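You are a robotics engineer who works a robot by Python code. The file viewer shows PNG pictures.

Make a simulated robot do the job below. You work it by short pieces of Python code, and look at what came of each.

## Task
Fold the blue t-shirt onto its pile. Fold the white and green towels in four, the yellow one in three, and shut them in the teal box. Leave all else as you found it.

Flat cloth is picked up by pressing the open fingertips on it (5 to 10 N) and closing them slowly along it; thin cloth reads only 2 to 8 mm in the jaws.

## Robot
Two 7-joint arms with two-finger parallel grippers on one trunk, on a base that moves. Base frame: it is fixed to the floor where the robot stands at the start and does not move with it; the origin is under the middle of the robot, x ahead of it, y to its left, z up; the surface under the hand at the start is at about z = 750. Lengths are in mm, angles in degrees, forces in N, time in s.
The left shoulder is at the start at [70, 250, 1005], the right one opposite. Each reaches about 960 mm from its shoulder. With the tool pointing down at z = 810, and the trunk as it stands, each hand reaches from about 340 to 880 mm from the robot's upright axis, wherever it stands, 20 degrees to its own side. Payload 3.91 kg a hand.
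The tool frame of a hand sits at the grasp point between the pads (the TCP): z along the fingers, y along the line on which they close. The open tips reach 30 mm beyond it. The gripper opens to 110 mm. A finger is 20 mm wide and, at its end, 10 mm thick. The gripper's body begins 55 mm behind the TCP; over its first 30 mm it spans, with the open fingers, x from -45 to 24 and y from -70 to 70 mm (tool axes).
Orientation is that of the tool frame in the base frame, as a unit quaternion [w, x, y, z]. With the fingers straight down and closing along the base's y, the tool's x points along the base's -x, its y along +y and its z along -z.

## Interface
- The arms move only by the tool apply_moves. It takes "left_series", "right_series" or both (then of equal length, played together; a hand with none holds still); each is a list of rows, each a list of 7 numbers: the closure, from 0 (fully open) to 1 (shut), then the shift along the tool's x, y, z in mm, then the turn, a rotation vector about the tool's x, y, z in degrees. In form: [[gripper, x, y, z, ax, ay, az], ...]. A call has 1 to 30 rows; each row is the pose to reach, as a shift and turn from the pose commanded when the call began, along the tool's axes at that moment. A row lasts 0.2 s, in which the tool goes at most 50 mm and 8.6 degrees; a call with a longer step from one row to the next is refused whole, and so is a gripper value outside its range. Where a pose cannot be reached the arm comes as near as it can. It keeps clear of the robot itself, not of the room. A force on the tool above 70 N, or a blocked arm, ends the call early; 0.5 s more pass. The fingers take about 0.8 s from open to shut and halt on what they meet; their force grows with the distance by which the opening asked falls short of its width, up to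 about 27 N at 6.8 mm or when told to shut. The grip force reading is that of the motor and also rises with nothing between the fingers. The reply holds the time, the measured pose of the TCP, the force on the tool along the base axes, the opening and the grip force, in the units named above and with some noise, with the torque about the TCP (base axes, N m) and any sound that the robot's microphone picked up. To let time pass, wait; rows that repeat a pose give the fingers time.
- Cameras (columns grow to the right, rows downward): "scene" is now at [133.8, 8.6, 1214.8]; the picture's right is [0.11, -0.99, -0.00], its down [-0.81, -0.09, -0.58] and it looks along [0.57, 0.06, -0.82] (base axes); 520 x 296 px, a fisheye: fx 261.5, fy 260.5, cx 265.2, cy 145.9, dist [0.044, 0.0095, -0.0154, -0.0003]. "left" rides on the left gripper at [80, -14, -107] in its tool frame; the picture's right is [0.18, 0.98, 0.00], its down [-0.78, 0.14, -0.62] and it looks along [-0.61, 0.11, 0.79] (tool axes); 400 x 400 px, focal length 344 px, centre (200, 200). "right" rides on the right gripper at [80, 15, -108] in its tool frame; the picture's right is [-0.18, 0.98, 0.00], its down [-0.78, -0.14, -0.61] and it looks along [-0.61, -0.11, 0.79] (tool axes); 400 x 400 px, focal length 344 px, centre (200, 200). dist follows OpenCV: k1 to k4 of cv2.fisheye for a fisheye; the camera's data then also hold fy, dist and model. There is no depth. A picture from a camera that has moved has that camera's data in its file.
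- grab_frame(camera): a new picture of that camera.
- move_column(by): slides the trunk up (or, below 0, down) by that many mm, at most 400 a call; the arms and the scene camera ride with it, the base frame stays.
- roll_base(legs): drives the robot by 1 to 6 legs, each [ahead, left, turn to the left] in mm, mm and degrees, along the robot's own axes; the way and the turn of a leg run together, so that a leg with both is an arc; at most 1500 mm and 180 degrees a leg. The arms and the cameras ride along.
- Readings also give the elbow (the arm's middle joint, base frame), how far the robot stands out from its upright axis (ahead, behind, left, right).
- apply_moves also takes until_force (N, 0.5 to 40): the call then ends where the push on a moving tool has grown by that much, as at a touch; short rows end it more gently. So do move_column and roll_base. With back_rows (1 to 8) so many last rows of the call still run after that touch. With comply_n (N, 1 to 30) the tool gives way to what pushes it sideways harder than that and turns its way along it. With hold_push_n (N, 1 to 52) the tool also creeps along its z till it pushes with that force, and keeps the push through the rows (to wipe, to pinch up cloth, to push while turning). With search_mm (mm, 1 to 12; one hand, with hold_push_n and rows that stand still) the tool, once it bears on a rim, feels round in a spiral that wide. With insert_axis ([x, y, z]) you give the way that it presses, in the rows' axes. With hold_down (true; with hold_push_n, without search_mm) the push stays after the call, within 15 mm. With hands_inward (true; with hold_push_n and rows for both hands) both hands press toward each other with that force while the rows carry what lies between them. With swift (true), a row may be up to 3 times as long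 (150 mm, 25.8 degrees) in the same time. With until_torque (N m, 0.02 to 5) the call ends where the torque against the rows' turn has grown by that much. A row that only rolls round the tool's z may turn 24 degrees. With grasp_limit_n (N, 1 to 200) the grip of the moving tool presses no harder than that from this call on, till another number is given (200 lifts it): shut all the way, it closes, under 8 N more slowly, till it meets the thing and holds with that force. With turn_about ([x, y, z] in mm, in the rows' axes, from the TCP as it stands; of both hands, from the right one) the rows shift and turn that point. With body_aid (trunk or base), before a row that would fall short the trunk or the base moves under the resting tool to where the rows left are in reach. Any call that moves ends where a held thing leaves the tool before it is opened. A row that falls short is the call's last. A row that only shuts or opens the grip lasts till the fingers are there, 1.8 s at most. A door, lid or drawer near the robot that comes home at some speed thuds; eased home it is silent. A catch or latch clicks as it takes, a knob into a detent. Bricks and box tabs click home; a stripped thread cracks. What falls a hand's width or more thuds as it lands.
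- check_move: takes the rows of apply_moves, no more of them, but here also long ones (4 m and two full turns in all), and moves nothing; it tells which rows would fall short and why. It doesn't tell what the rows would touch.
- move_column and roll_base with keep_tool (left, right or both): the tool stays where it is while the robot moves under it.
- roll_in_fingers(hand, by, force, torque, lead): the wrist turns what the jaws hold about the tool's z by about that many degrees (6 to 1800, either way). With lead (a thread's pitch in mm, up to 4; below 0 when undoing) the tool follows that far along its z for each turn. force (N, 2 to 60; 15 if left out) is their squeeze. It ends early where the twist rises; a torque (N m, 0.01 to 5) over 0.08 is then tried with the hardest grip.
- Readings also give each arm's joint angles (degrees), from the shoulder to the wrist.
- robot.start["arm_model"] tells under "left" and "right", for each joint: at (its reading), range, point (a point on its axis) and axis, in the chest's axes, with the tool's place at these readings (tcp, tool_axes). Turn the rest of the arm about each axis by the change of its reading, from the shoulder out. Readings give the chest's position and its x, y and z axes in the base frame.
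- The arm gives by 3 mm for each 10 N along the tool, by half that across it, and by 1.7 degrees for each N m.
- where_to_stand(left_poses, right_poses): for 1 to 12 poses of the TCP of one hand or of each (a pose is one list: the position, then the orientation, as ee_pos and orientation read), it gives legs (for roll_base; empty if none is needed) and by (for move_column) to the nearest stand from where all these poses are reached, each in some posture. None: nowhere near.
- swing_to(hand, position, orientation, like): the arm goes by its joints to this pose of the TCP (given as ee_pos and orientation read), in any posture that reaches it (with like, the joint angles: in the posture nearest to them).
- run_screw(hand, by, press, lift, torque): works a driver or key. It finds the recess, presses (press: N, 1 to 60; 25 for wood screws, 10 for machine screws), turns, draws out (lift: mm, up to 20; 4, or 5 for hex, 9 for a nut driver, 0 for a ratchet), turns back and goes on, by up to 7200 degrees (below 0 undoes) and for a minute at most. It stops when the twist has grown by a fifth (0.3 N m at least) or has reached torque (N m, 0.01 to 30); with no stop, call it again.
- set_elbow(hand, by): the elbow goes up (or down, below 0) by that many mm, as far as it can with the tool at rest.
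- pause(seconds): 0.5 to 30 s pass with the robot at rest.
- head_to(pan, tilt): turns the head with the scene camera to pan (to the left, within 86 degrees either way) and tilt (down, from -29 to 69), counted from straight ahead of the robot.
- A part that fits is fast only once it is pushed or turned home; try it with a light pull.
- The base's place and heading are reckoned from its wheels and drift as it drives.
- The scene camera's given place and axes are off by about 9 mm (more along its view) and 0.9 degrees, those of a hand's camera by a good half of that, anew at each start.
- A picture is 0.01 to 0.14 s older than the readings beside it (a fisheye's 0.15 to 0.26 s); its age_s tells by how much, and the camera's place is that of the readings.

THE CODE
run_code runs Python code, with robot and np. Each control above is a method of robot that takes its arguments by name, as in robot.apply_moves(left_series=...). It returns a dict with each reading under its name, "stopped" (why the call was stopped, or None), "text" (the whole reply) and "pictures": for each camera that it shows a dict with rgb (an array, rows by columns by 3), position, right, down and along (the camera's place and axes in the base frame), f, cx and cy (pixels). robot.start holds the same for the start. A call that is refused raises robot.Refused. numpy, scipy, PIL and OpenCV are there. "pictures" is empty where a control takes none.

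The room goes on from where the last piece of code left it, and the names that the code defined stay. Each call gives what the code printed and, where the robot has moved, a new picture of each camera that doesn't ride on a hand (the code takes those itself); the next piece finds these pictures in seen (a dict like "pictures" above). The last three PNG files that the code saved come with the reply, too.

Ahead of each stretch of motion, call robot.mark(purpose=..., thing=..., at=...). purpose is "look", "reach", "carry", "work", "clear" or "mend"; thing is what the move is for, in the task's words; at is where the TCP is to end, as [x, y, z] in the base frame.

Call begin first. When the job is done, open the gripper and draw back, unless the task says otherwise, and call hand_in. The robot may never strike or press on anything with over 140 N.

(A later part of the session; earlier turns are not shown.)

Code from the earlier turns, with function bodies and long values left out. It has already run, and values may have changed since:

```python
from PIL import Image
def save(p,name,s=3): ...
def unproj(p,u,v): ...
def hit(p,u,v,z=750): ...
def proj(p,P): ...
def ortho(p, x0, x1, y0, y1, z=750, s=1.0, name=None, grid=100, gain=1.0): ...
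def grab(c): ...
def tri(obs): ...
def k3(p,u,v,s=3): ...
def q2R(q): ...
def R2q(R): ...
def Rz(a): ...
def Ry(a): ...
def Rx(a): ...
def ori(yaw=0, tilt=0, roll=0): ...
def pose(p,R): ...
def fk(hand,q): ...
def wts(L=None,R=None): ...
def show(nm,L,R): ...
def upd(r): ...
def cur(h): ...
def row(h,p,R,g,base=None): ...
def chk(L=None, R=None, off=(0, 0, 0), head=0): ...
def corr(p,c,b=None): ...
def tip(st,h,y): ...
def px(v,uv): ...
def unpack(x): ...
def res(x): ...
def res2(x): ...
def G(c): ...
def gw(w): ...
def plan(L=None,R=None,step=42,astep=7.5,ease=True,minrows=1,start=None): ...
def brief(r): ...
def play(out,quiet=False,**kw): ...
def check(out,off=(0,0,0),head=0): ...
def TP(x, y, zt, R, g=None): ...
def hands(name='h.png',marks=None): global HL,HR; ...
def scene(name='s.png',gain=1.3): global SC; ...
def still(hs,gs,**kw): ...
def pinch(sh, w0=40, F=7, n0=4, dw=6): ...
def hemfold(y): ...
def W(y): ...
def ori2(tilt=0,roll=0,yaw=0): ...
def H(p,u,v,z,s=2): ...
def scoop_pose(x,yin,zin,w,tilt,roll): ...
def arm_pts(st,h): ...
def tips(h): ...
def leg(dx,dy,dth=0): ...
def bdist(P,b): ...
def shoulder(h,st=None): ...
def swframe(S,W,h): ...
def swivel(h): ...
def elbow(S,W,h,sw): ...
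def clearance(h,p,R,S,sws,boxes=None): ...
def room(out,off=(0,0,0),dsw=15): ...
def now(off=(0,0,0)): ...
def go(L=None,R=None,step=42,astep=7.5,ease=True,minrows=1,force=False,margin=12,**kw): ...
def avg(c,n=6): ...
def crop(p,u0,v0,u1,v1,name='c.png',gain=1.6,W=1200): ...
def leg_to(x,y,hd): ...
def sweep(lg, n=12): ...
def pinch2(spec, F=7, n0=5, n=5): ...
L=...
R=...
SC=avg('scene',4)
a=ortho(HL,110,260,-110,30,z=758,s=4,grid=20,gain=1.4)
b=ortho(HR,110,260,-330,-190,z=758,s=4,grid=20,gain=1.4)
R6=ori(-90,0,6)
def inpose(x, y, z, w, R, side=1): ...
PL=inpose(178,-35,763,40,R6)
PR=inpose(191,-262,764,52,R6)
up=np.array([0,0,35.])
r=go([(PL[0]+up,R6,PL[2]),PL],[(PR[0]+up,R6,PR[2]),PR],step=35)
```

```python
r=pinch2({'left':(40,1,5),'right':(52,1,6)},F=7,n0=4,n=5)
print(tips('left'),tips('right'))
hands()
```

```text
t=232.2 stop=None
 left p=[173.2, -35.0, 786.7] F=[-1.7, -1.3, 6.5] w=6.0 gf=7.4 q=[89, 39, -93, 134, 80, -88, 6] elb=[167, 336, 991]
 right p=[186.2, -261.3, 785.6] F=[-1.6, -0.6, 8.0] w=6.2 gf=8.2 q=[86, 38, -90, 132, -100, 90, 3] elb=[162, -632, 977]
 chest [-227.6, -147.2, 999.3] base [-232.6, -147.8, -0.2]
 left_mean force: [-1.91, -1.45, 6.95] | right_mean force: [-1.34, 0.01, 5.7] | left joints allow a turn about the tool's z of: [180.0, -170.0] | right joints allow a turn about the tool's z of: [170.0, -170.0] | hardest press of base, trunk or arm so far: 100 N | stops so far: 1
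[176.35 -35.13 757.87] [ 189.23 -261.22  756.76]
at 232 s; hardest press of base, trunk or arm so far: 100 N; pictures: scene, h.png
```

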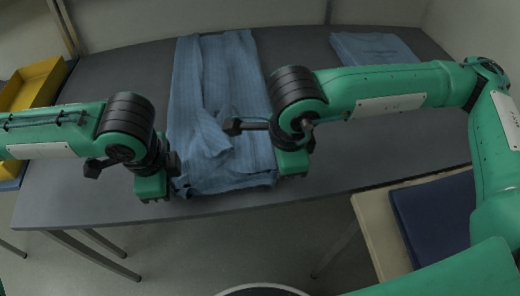

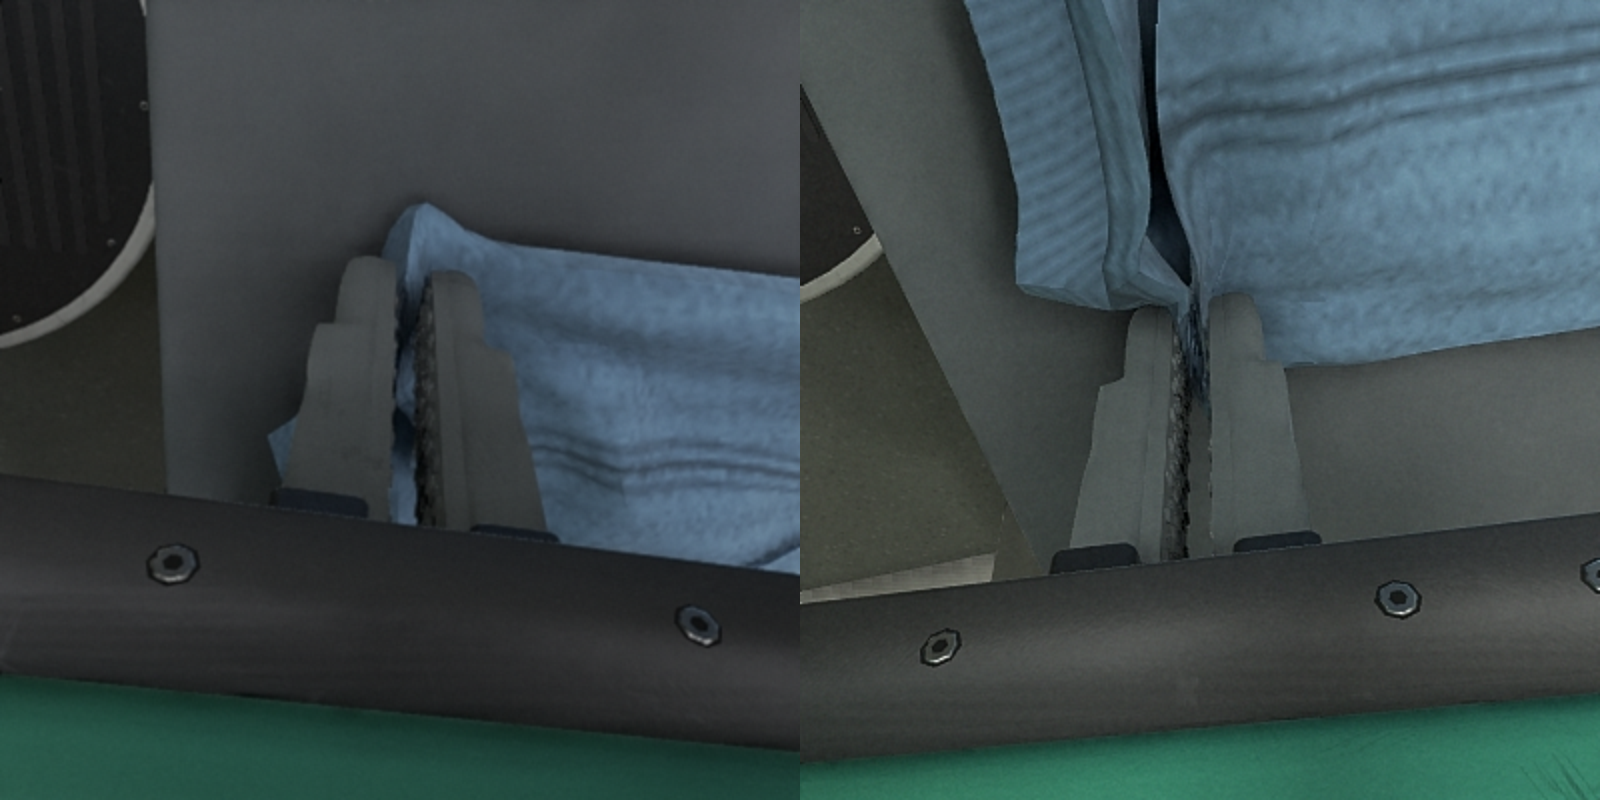

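```python
robot.mark(purpose='work',thing='blue t-shirt',at=[176,-35,990])
R10=ori(-90,0,10)
r=go([TP(176,-34,800,R6,1),TP(176,-34,962,R10,1)],[TP(189,-262,800,R6,1),TP(187,-262,962,R10,1)],step=36,grasp_limit_n=200)
SC=avg('scene',4); save({'rgb':np.clip(SC['rgb']*1.3,0,255)},'s.png')
ortho(SC,80,880,-860,200,z=757,s=1.2,name='o.png',gain=1.4)
hands()
```

```text
t=234.5 stop=None
 left p=[172.0, -33.7, 988.0] F=[-0.5, -1.1, -0.3] w=4.6 gf=3.9 q=[108, 38, -76, 129, 107, -101, 4] elb=[155, 329, 1106]
 right p=[182.4, -262.2, 988.4] F=[0.1, 0.4, -0.4] w=4.3 gf=27.4 q=[107, 37, -76, 127, -74, 101, 2] elb=[152, -624, 1103]
 chest [-226.6, -147.0, 999.7] base [-232.6, -147.8, -0.2]
 left joints allow a turn about the tool's z of: [180.0, -200.0] | right joints allow a turn about the tool's z of: [210.0, -170.0] | hardest press of base, trunk or arm so far: 100 N | stops so far: 1
at 235 s; hardest press of base, trunk or arm so far: 100 N; pictures: scene, s.png, o.png, h.png
```

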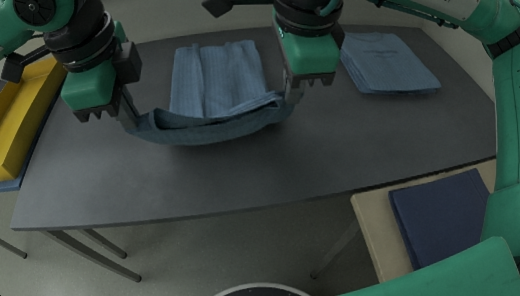

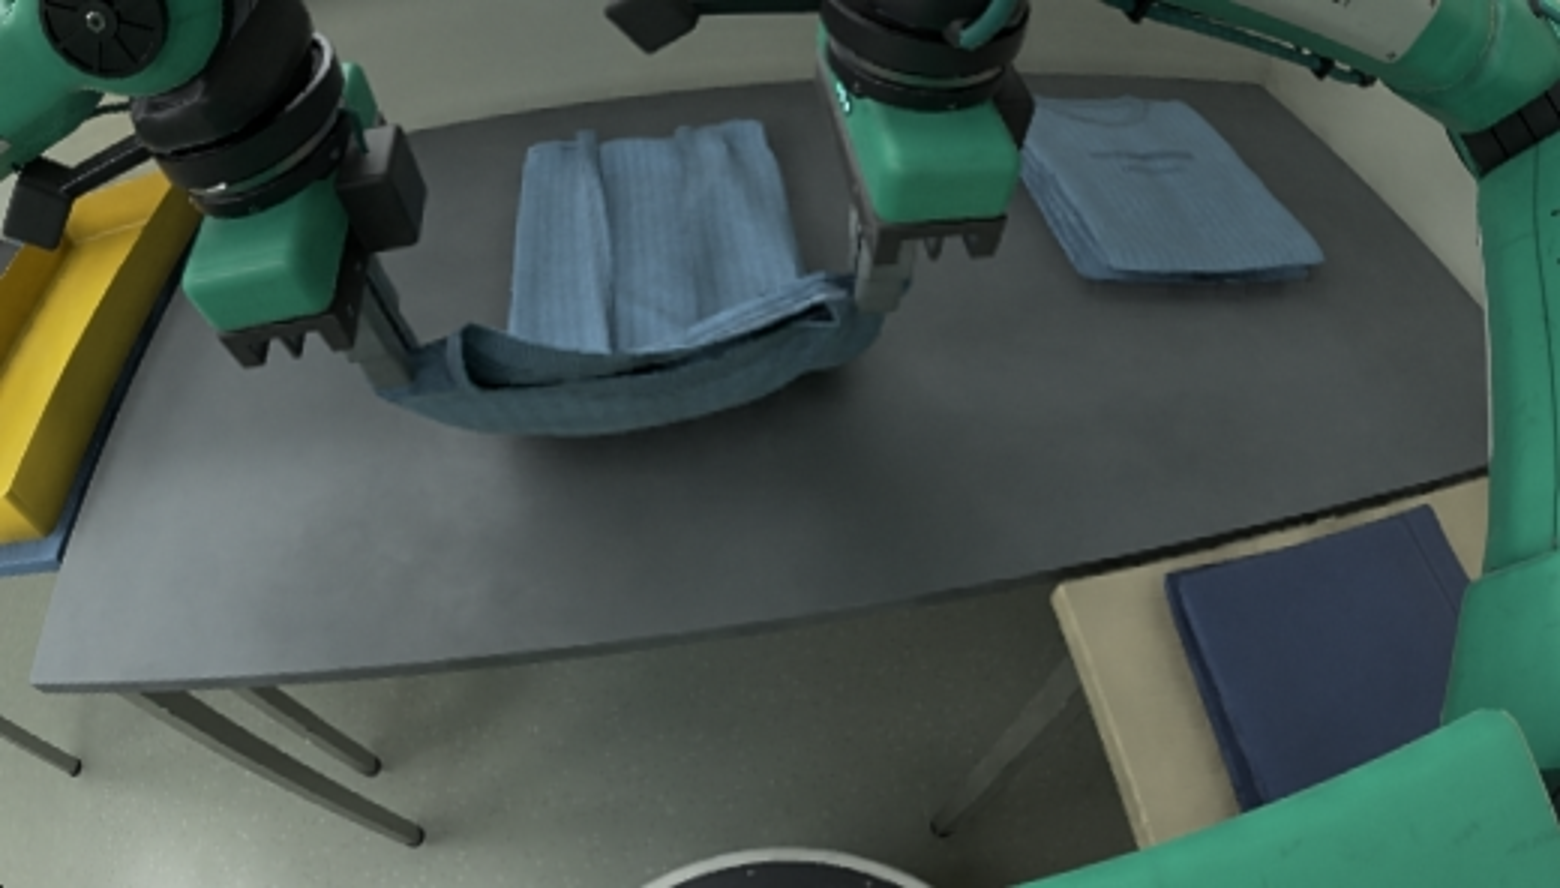

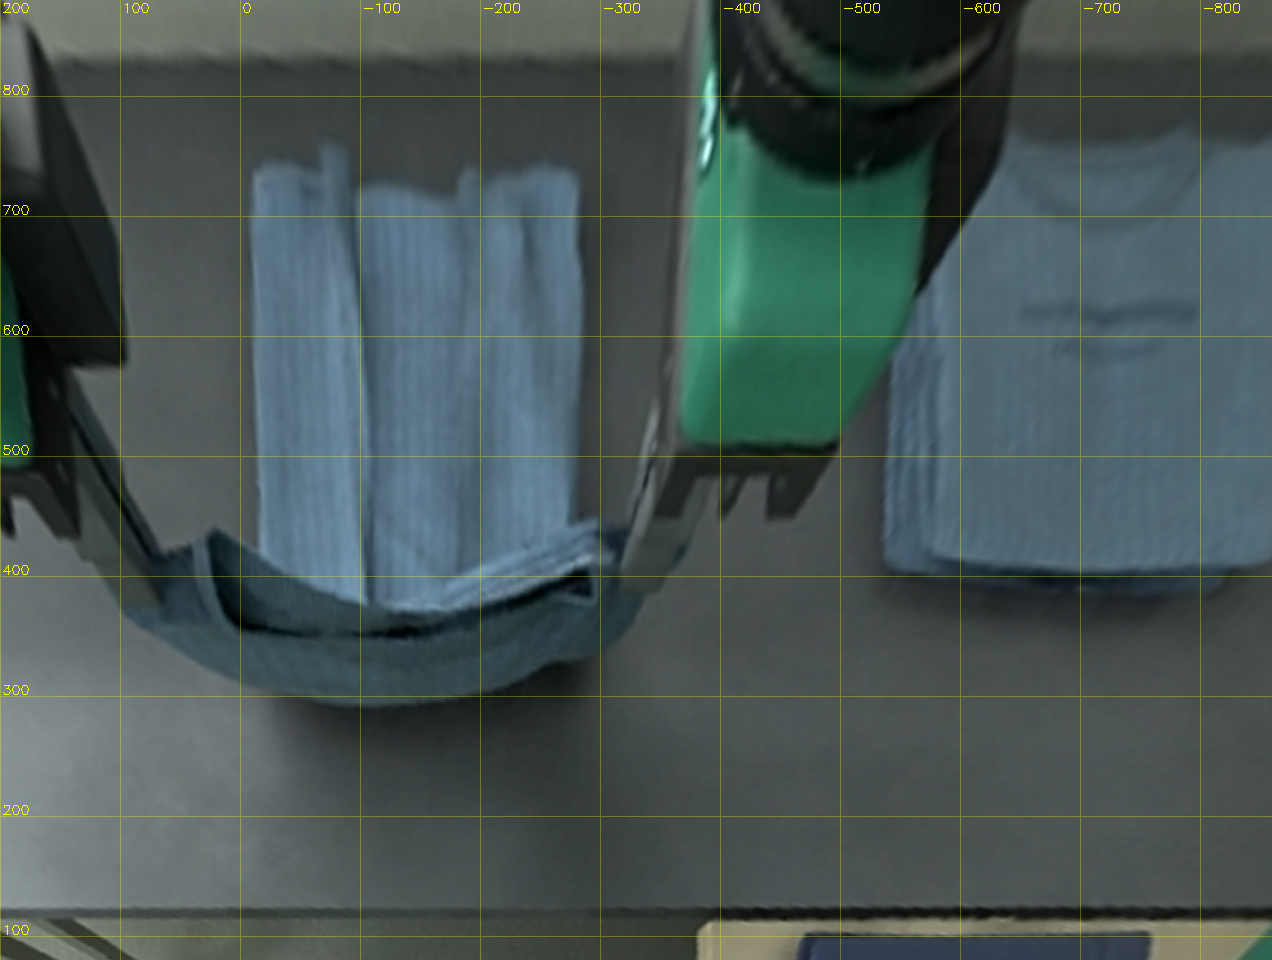

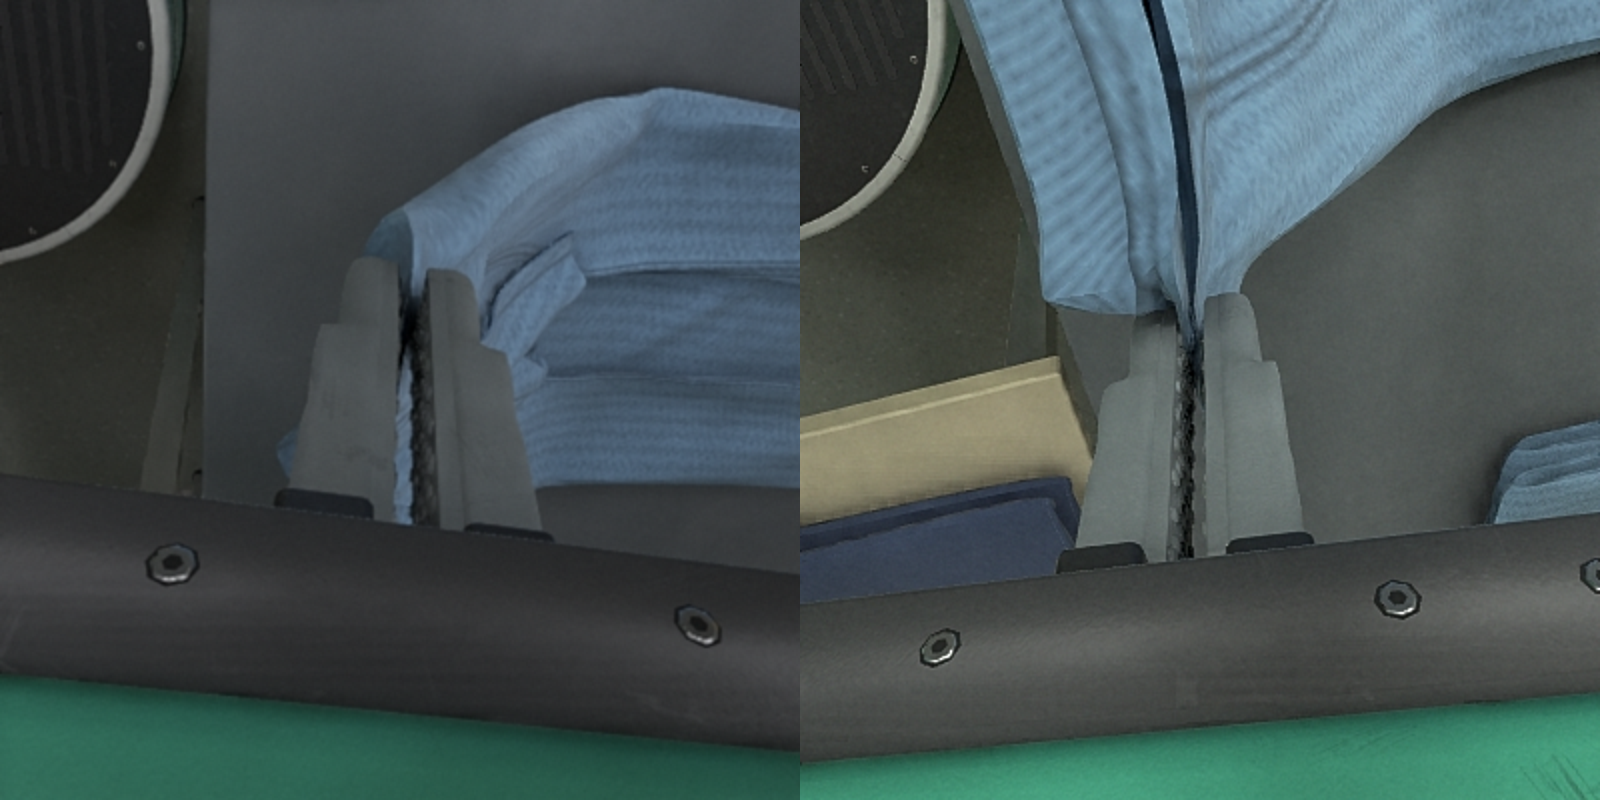

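```python
r=go([TP(178,-34,1002,R10,1)],[TP(187,-263,1002,R10,1)],quiet=True)
print(sweep(leg(165,0)))
r=upd(robot.roll_base(legs=[leg(165,0)])); brief(r)
SC=avg('scene',4); save({'rgb':np.clip(SC['rgb']*1.3,0,255)},'s.png')
ortho(SC,80,880,-860,200,z=757,s=1.2,name='o.png',gain=1.4)
hands()
```

```text
({'left': (155, 'hand/shelf'), 'right': (138, 'upper/rshelf')}, 315)
t=237.9 stop=None
 left p=[341.5, -34.6, 1029.7] F=[-0.3, -0.6, -0.6] w=4.6 gf=4.1 q=[115, 38, -77, 125, 112, -100, 1] elb=[307, 329, 1143]
 right p=[350.4, -263.3, 1029.4] F=[0.0, 0.1, -0.4] w=4.3 gf=26.9 q=[114, 37, -77, 124, -69, 101, 0] elb=[305, -625, 1138]
 chest [-57.9, -147.0, 998.8] base [-65.7, -145.6, -0.5]
 hardest press of base, trunk or arm so far: 100 N | stops so far: 1
at 241 s; hardest press of base, trunk or arm so far: 100 N; pictures: scene, s.png, o.png, h.png
```

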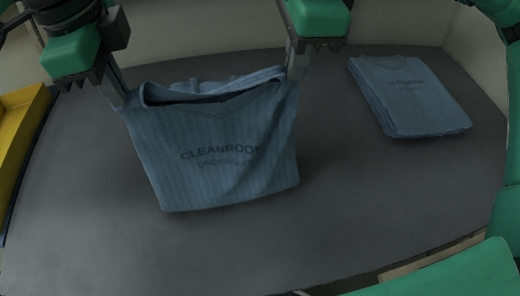

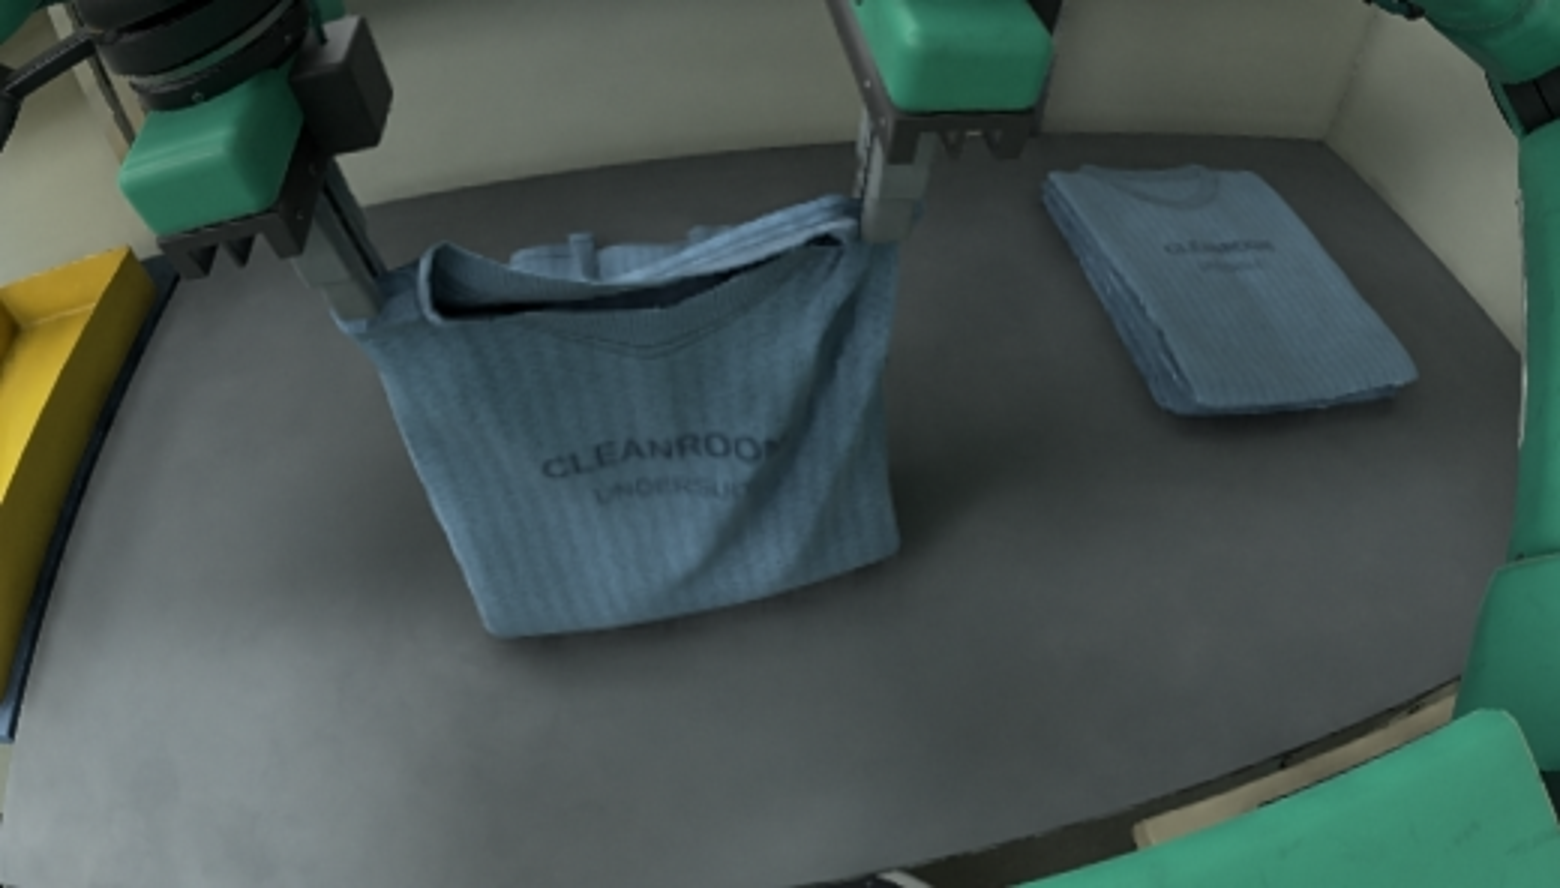

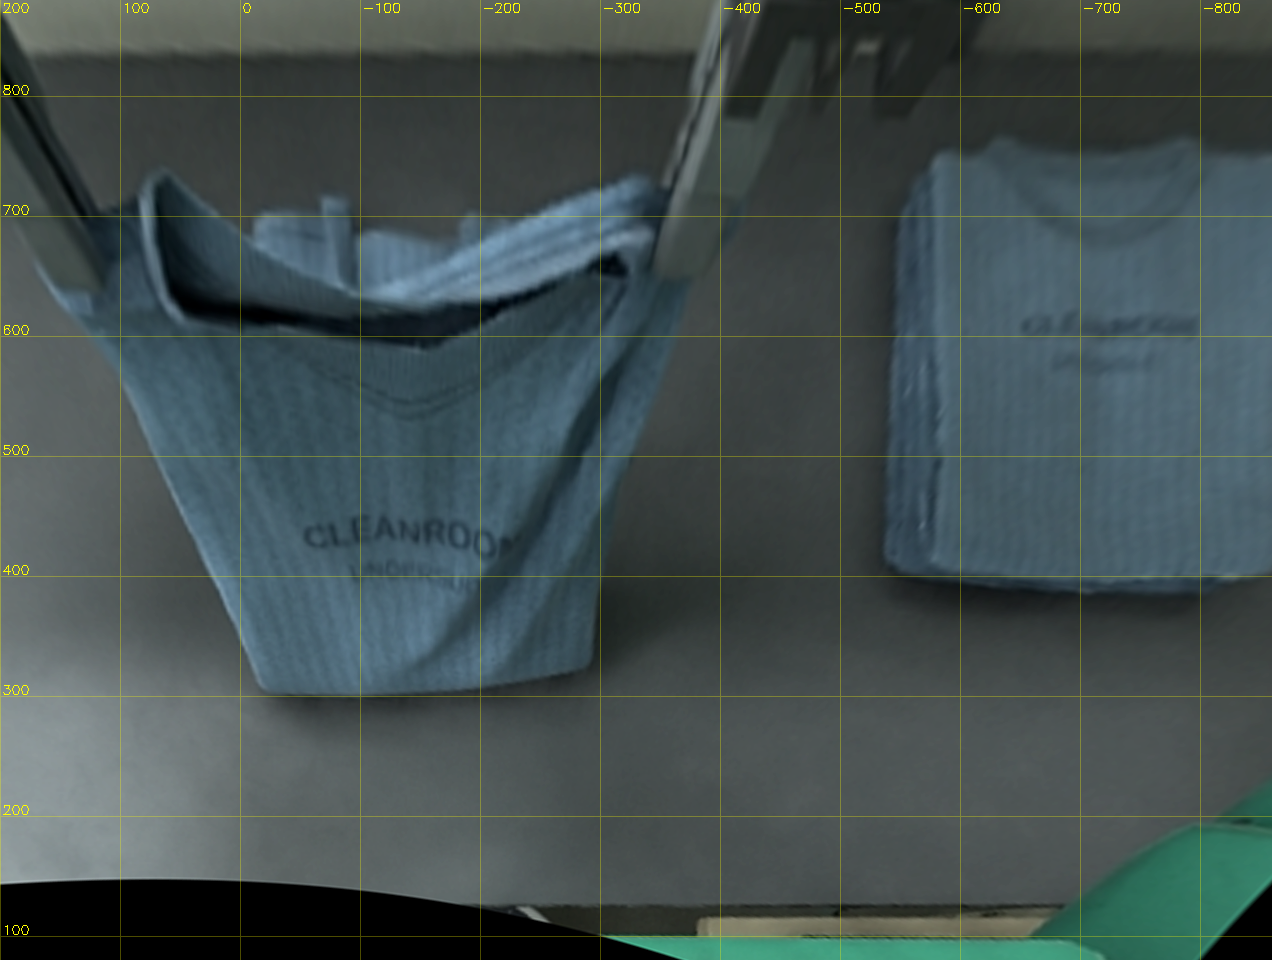

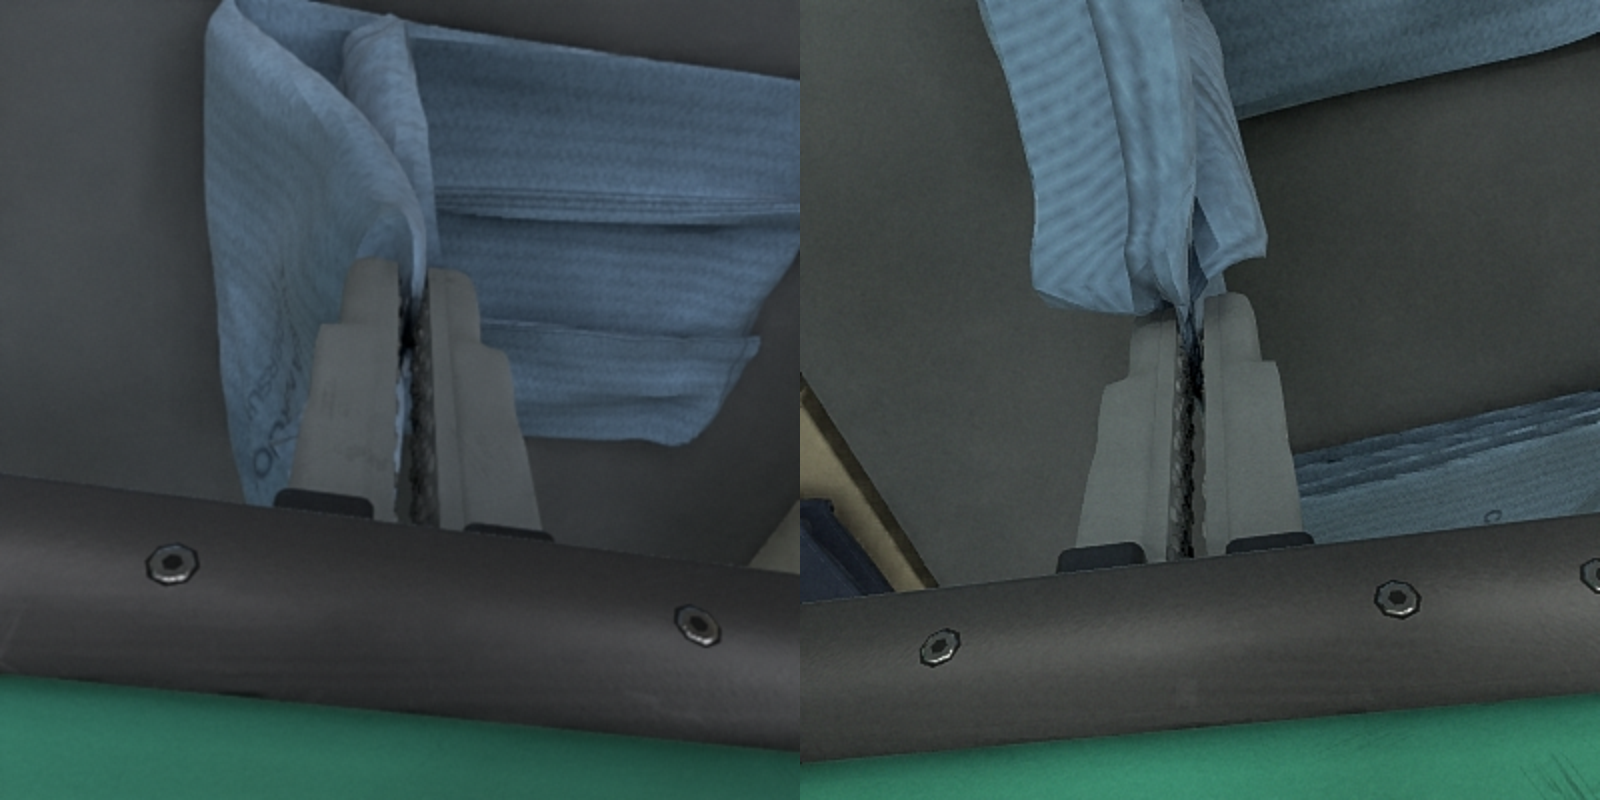

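```python
def Y(roll): return ori(-90,0,roll)
pl=[(365,308,14),(430,280,20),(508,192,22),(580,102,10),(630,38,-12),(641,22,-20)]
pr=[(365,296,14),(426,268,20),(499,182,22),(568,98,10),(617,37,-12),(628,22,-20)]
L=[TP(x,-33,752+h,Y(ro),1) for x,h,ro in pl]; R=[TP(x,-267,752+h,Y(ro),1) for x,h,ro in pr]
out=plan(L,R,step=36); print(len(out['left']),check(out),room(out))
for i,e in enumerate(out['left']):
    S=shoulder('left'); print(i,e[0].round(),clearance('left',e[0],e[1],S,(swivel('left'),)),clearance('right',out['right'][i][0],out['right'][i][1],shoulder('right'),(swivel('right'),)))
print(swivel('left'),swivel('right'))
```

```text
16 every row is in reach {'left': (29, 'fore/shelf', 9), 'right': (40, 'fore/shelf', 9)}
0 [ 344.  -34. 1058.] (146, 'hand/shelf') (140, 'hand/shelf')
1 [ 355.  -33. 1087.] (132, 'hand/shelf') (132, 'hand/shelf')
2 [ 379.  -33. 1082.] (112, 'hand/shelf') (117, 'hand/shelf')
3 [ 414.  -33. 1063.] (85, 'hand/shelf') (93, 'hand/shelf')
4 [ 440.  -33. 1042.] (69, 'hand/shelf') (78, 'hand/shelf')
5 [ 462.  -33. 1016.] (60, 'hand/shelf') (69, 'hand/shelf')
6 [484. -33. 987.] (55, 'hand/shelf') (69, 'hand/shelf')
7 [506. -33. 961.] (52, 'fore/shelf') (64, 'fore/shelf')
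8 [529. -33. 934.] (32, 'fore/shelf') (45, 'fore/shelf')
9 [552. -33. 908.] (29, 'fore/shelf') (40, 'fore/shelf')
10 [575. -33. 883.] (44, 'fore/shelf') (49, 'fore/shelf')
11 [596. -33. 860.] (64, 'fore/shelf') (67, 'fore/shelf')
12 [617. -33. 839.] (85, 'fore/shelf') (88, 'fore/shelf')
13 [635. -33. 820.] (104, 'fore/shelf') (106, 'fore/shelf')
14 [646. -33. 807.] (82, 'fore/wall') (95, 'fore/wall')
15 [651. -33. 801.] (68, 'fore/wall') (81, 'fore/wall')
3.9574584263471317 3.027203915231267
at 241 s; hardest press of base, trunk or arm so far: 100 N; pictures: scene
```

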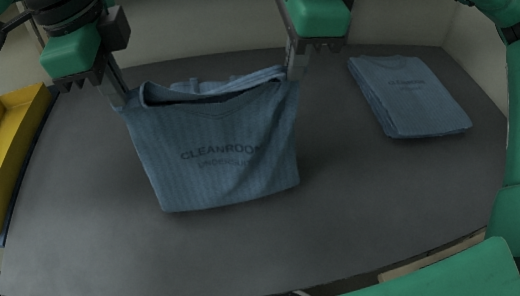

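```python
pl=[(365,308,16),(430,280,24),(508,190,30),(580,98,18),(630,36,-10),(641,22,-22)]
pr=[(365,296,16),(426,268,24),(499,180,30),(568,95,18),(617,36,-10),(628,22,-22)]
L=[TP(x,-33,752+h,Y(ro),1) for x,h,ro in pl]; R=[TP(x,-267,752+h,Y(ro),1) for x,h,ro in pr]
out=plan(L,R,step=36); print(len(out['left']),check(out),room(out))
robot.mark(purpose='work',thing='blue t-shirt',at=[651,-33,801])
r=go(L,R,step=36,margin=35)
SC=avg('scene',4); save({'rgb':np.clip(SC['rgb']*1.3,0,255)},'s.png')
ortho(SC,280,880,-860,100,z=765,s=1.4,name='o.png',gain=1.4)
hands()
```

```text
17 every row is in reach {'left': (56, 'fore/shelf', 9), 'right': (65, 'fore/shelf', 11)}
t=244.7 stop=None
 left p=[651.2, -33.3, 801.9] F=[-0.6, -1.1, 0.2] w=4.8 gf=4.2 q=[90, 12, -94, 48, 106, -105, -53] elb=[405, 166, 1000]
 right p=[638.1, -266.7, 802.1] F=[-0.7, 0.4, 1.5] w=4.3 gf=27.4 q=[90, 14, -93, 52, -74, 104, -51] elb=[399, -477, 998]
 chest [-57.0, -147.4, 997.5] base [-65.9, -145.6, -0.5]
 left joints allow a turn about the tool's z of: [110.0, -230.0] | right joints allow a turn about the tool's z of: [230.0, -120.0] | hardest press of base, trunk or arm so far: 100 N | stops so far: 1
at 245 s; hardest press of base, trunk or arm so far: 100 N; pictures: scene, s.png, o.png, h.png
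```

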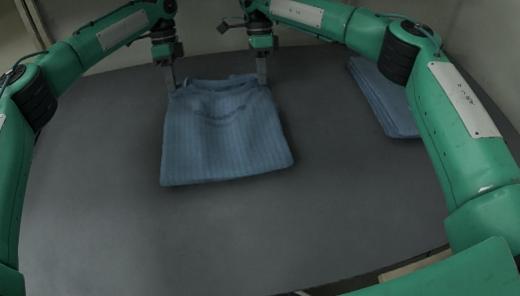

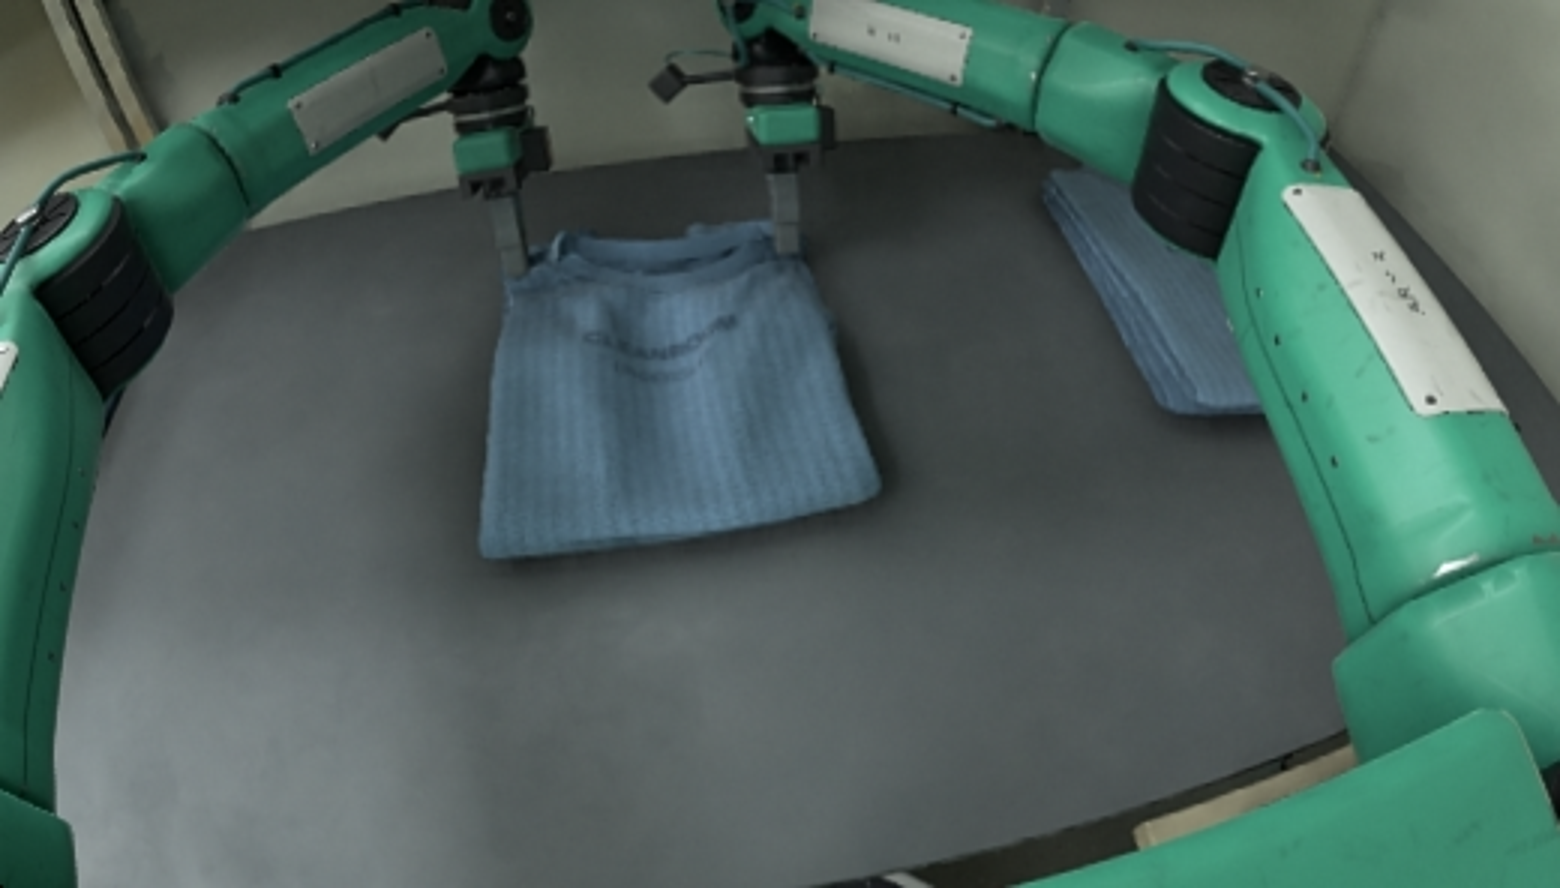

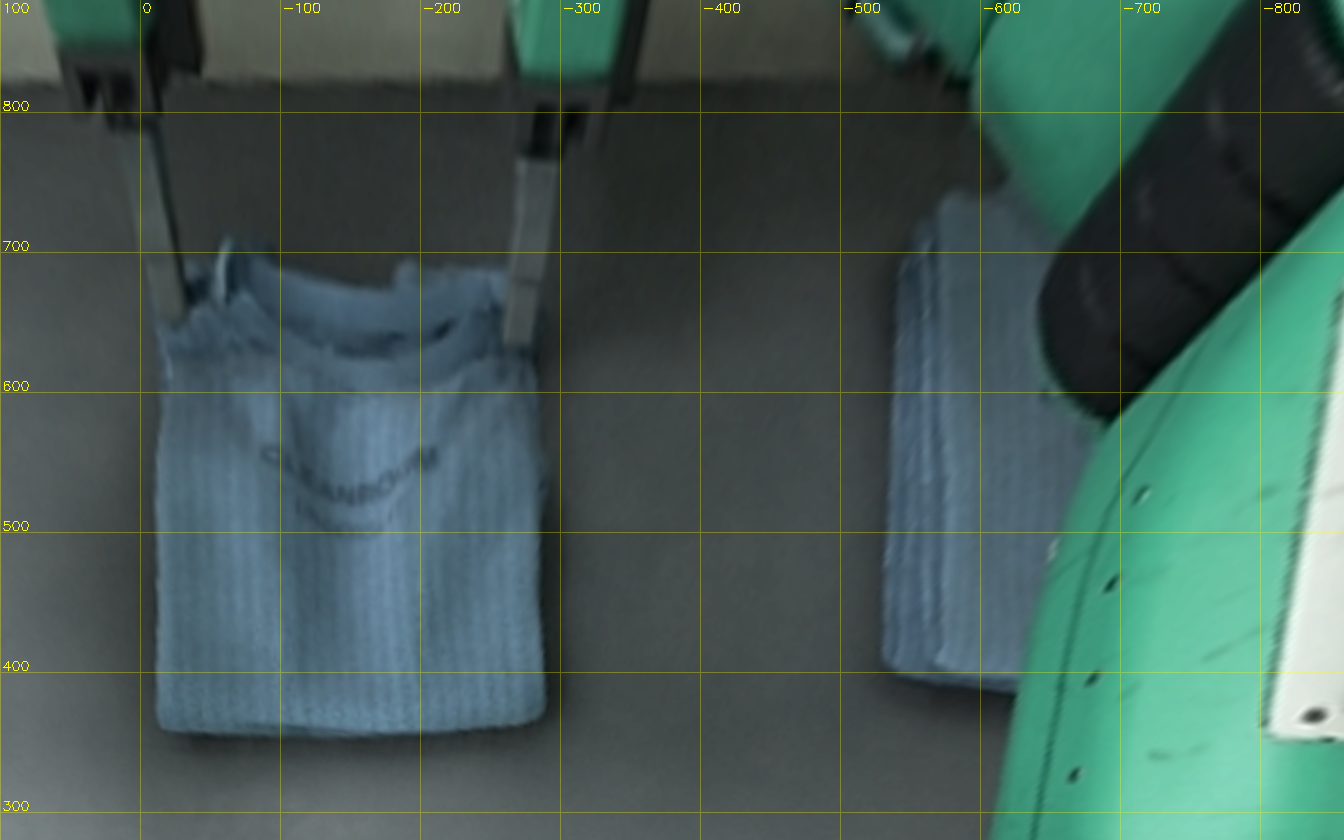

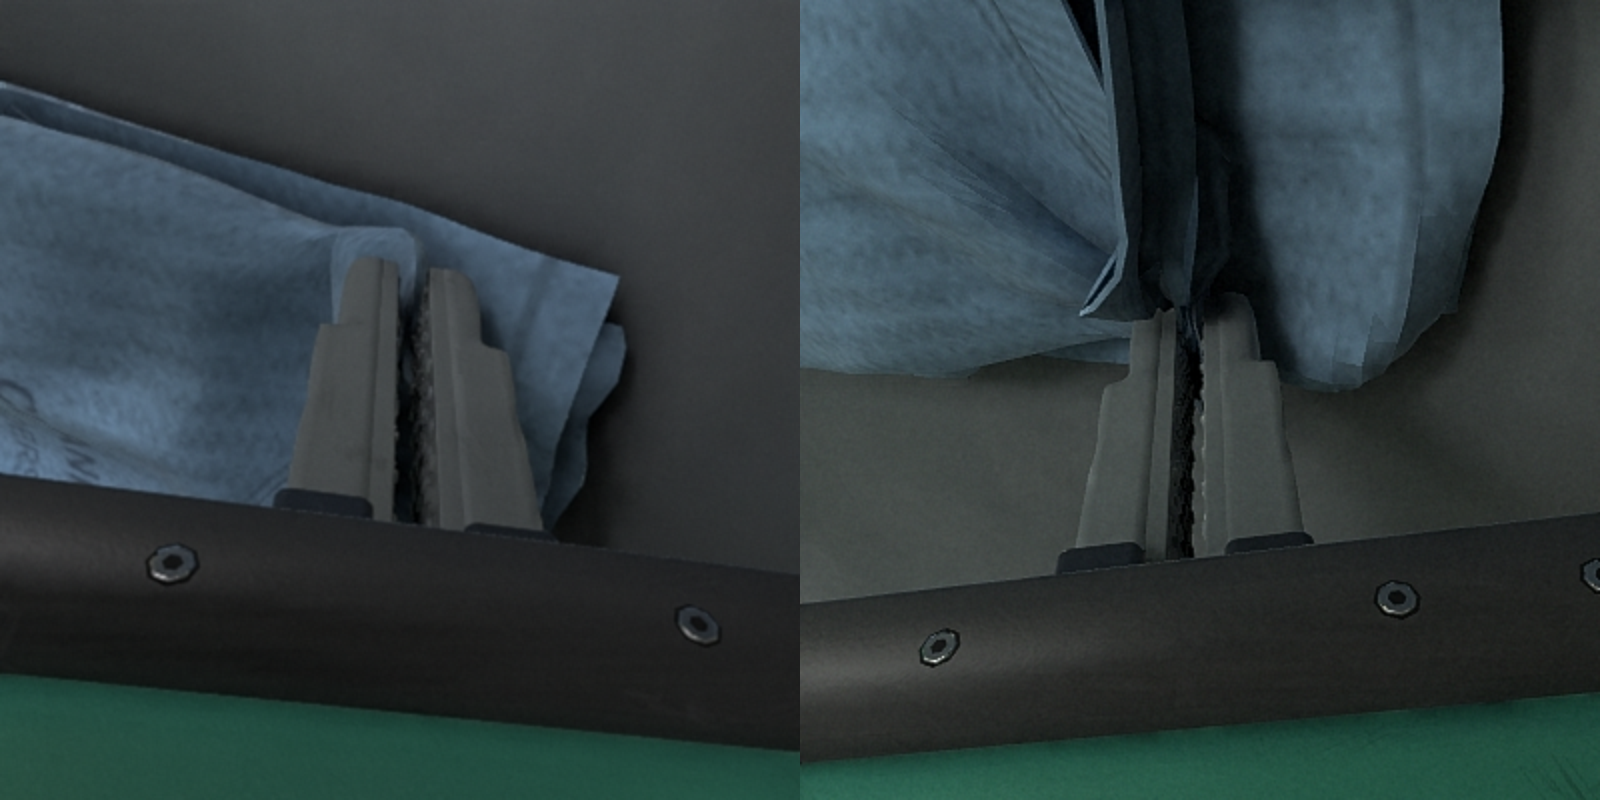

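```python
robot.mark(purpose='work',thing='blue t-shirt',at=[662,-33,801])
r=go([TP(652,-32,774,Y(-24),1)],[TP(641,-268,774,Y(-24),1)],step=20,quiet=True)
robot.mark(purpose='clear',thing='blue t-shirt',at=[680,-60,850])
# near finger stays while the jaws open, then it wipes the stub forward
L=[inpose(651,-32,775,20,Y(-14),-1),inpose(672,-40,774,24,Y(-2),-1),inpose(698,-52,776,24,Y(4),-1),inpose(700,-55,830,24,Y(8),-1)]
R=[inpose(640,-268,775,20,Y(-14),-1),inpose(662,-258,774,24,Y(-2),-1),inpose(692,-243,777,24,Y(4),-1),inpose(694,-243,830,24,Y(8),-1)]
out=plan(L,R,step=16,minrows=8); print(len(out['left']),check(out),room(out))
still(['left','right'],[gw(14)])
r=go(L,R,step=16,minrows=8)
SC=avg('scene',4); save({'rgb':np.clip(SC['rgb']*1.3,0,255)},'s.png')
ortho(SC,280,880,-860,100,z=765,s=1.4,name='o.png',gain=1.4)
hands()
```

```text
10 every row is in reach {'left': (48, 'fore/shelf', 9), 'right': (49, 'fore/shelf', 9)}
t=253.2 stop=None
 left p=[706.5, -54.9, 861.2] F=[-0.7, -0.8, 0.1] w=22.8 gf=0.1 q=[97, 16, -96, 60, 92, -84, -45] elb=[397, 191, 1047]
 right p=[701.1, -241.9, 859.7] F=[-0.1, 0.1, 0.0] w=24.2 gf=0.0 q=[97, 16, -96, 61, -88, 85, -45] elb=[393, -488, 1047]
 chest [-57.2, -147.0, 999.0] base [-65.8, -145.6, -0.5]
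 left joints allow a turn about the tool's z of: [120.0, -220.0] | right joints allow a turn about the tool's z of: [220.0, -120.0] | hardest press of base, trunk or arm so far: 100 N | stops so far: 1
at 253 s; hardest press of base, trunk or arm so far: 100 N; pictures: scene, s.png, o.png, h.png
```

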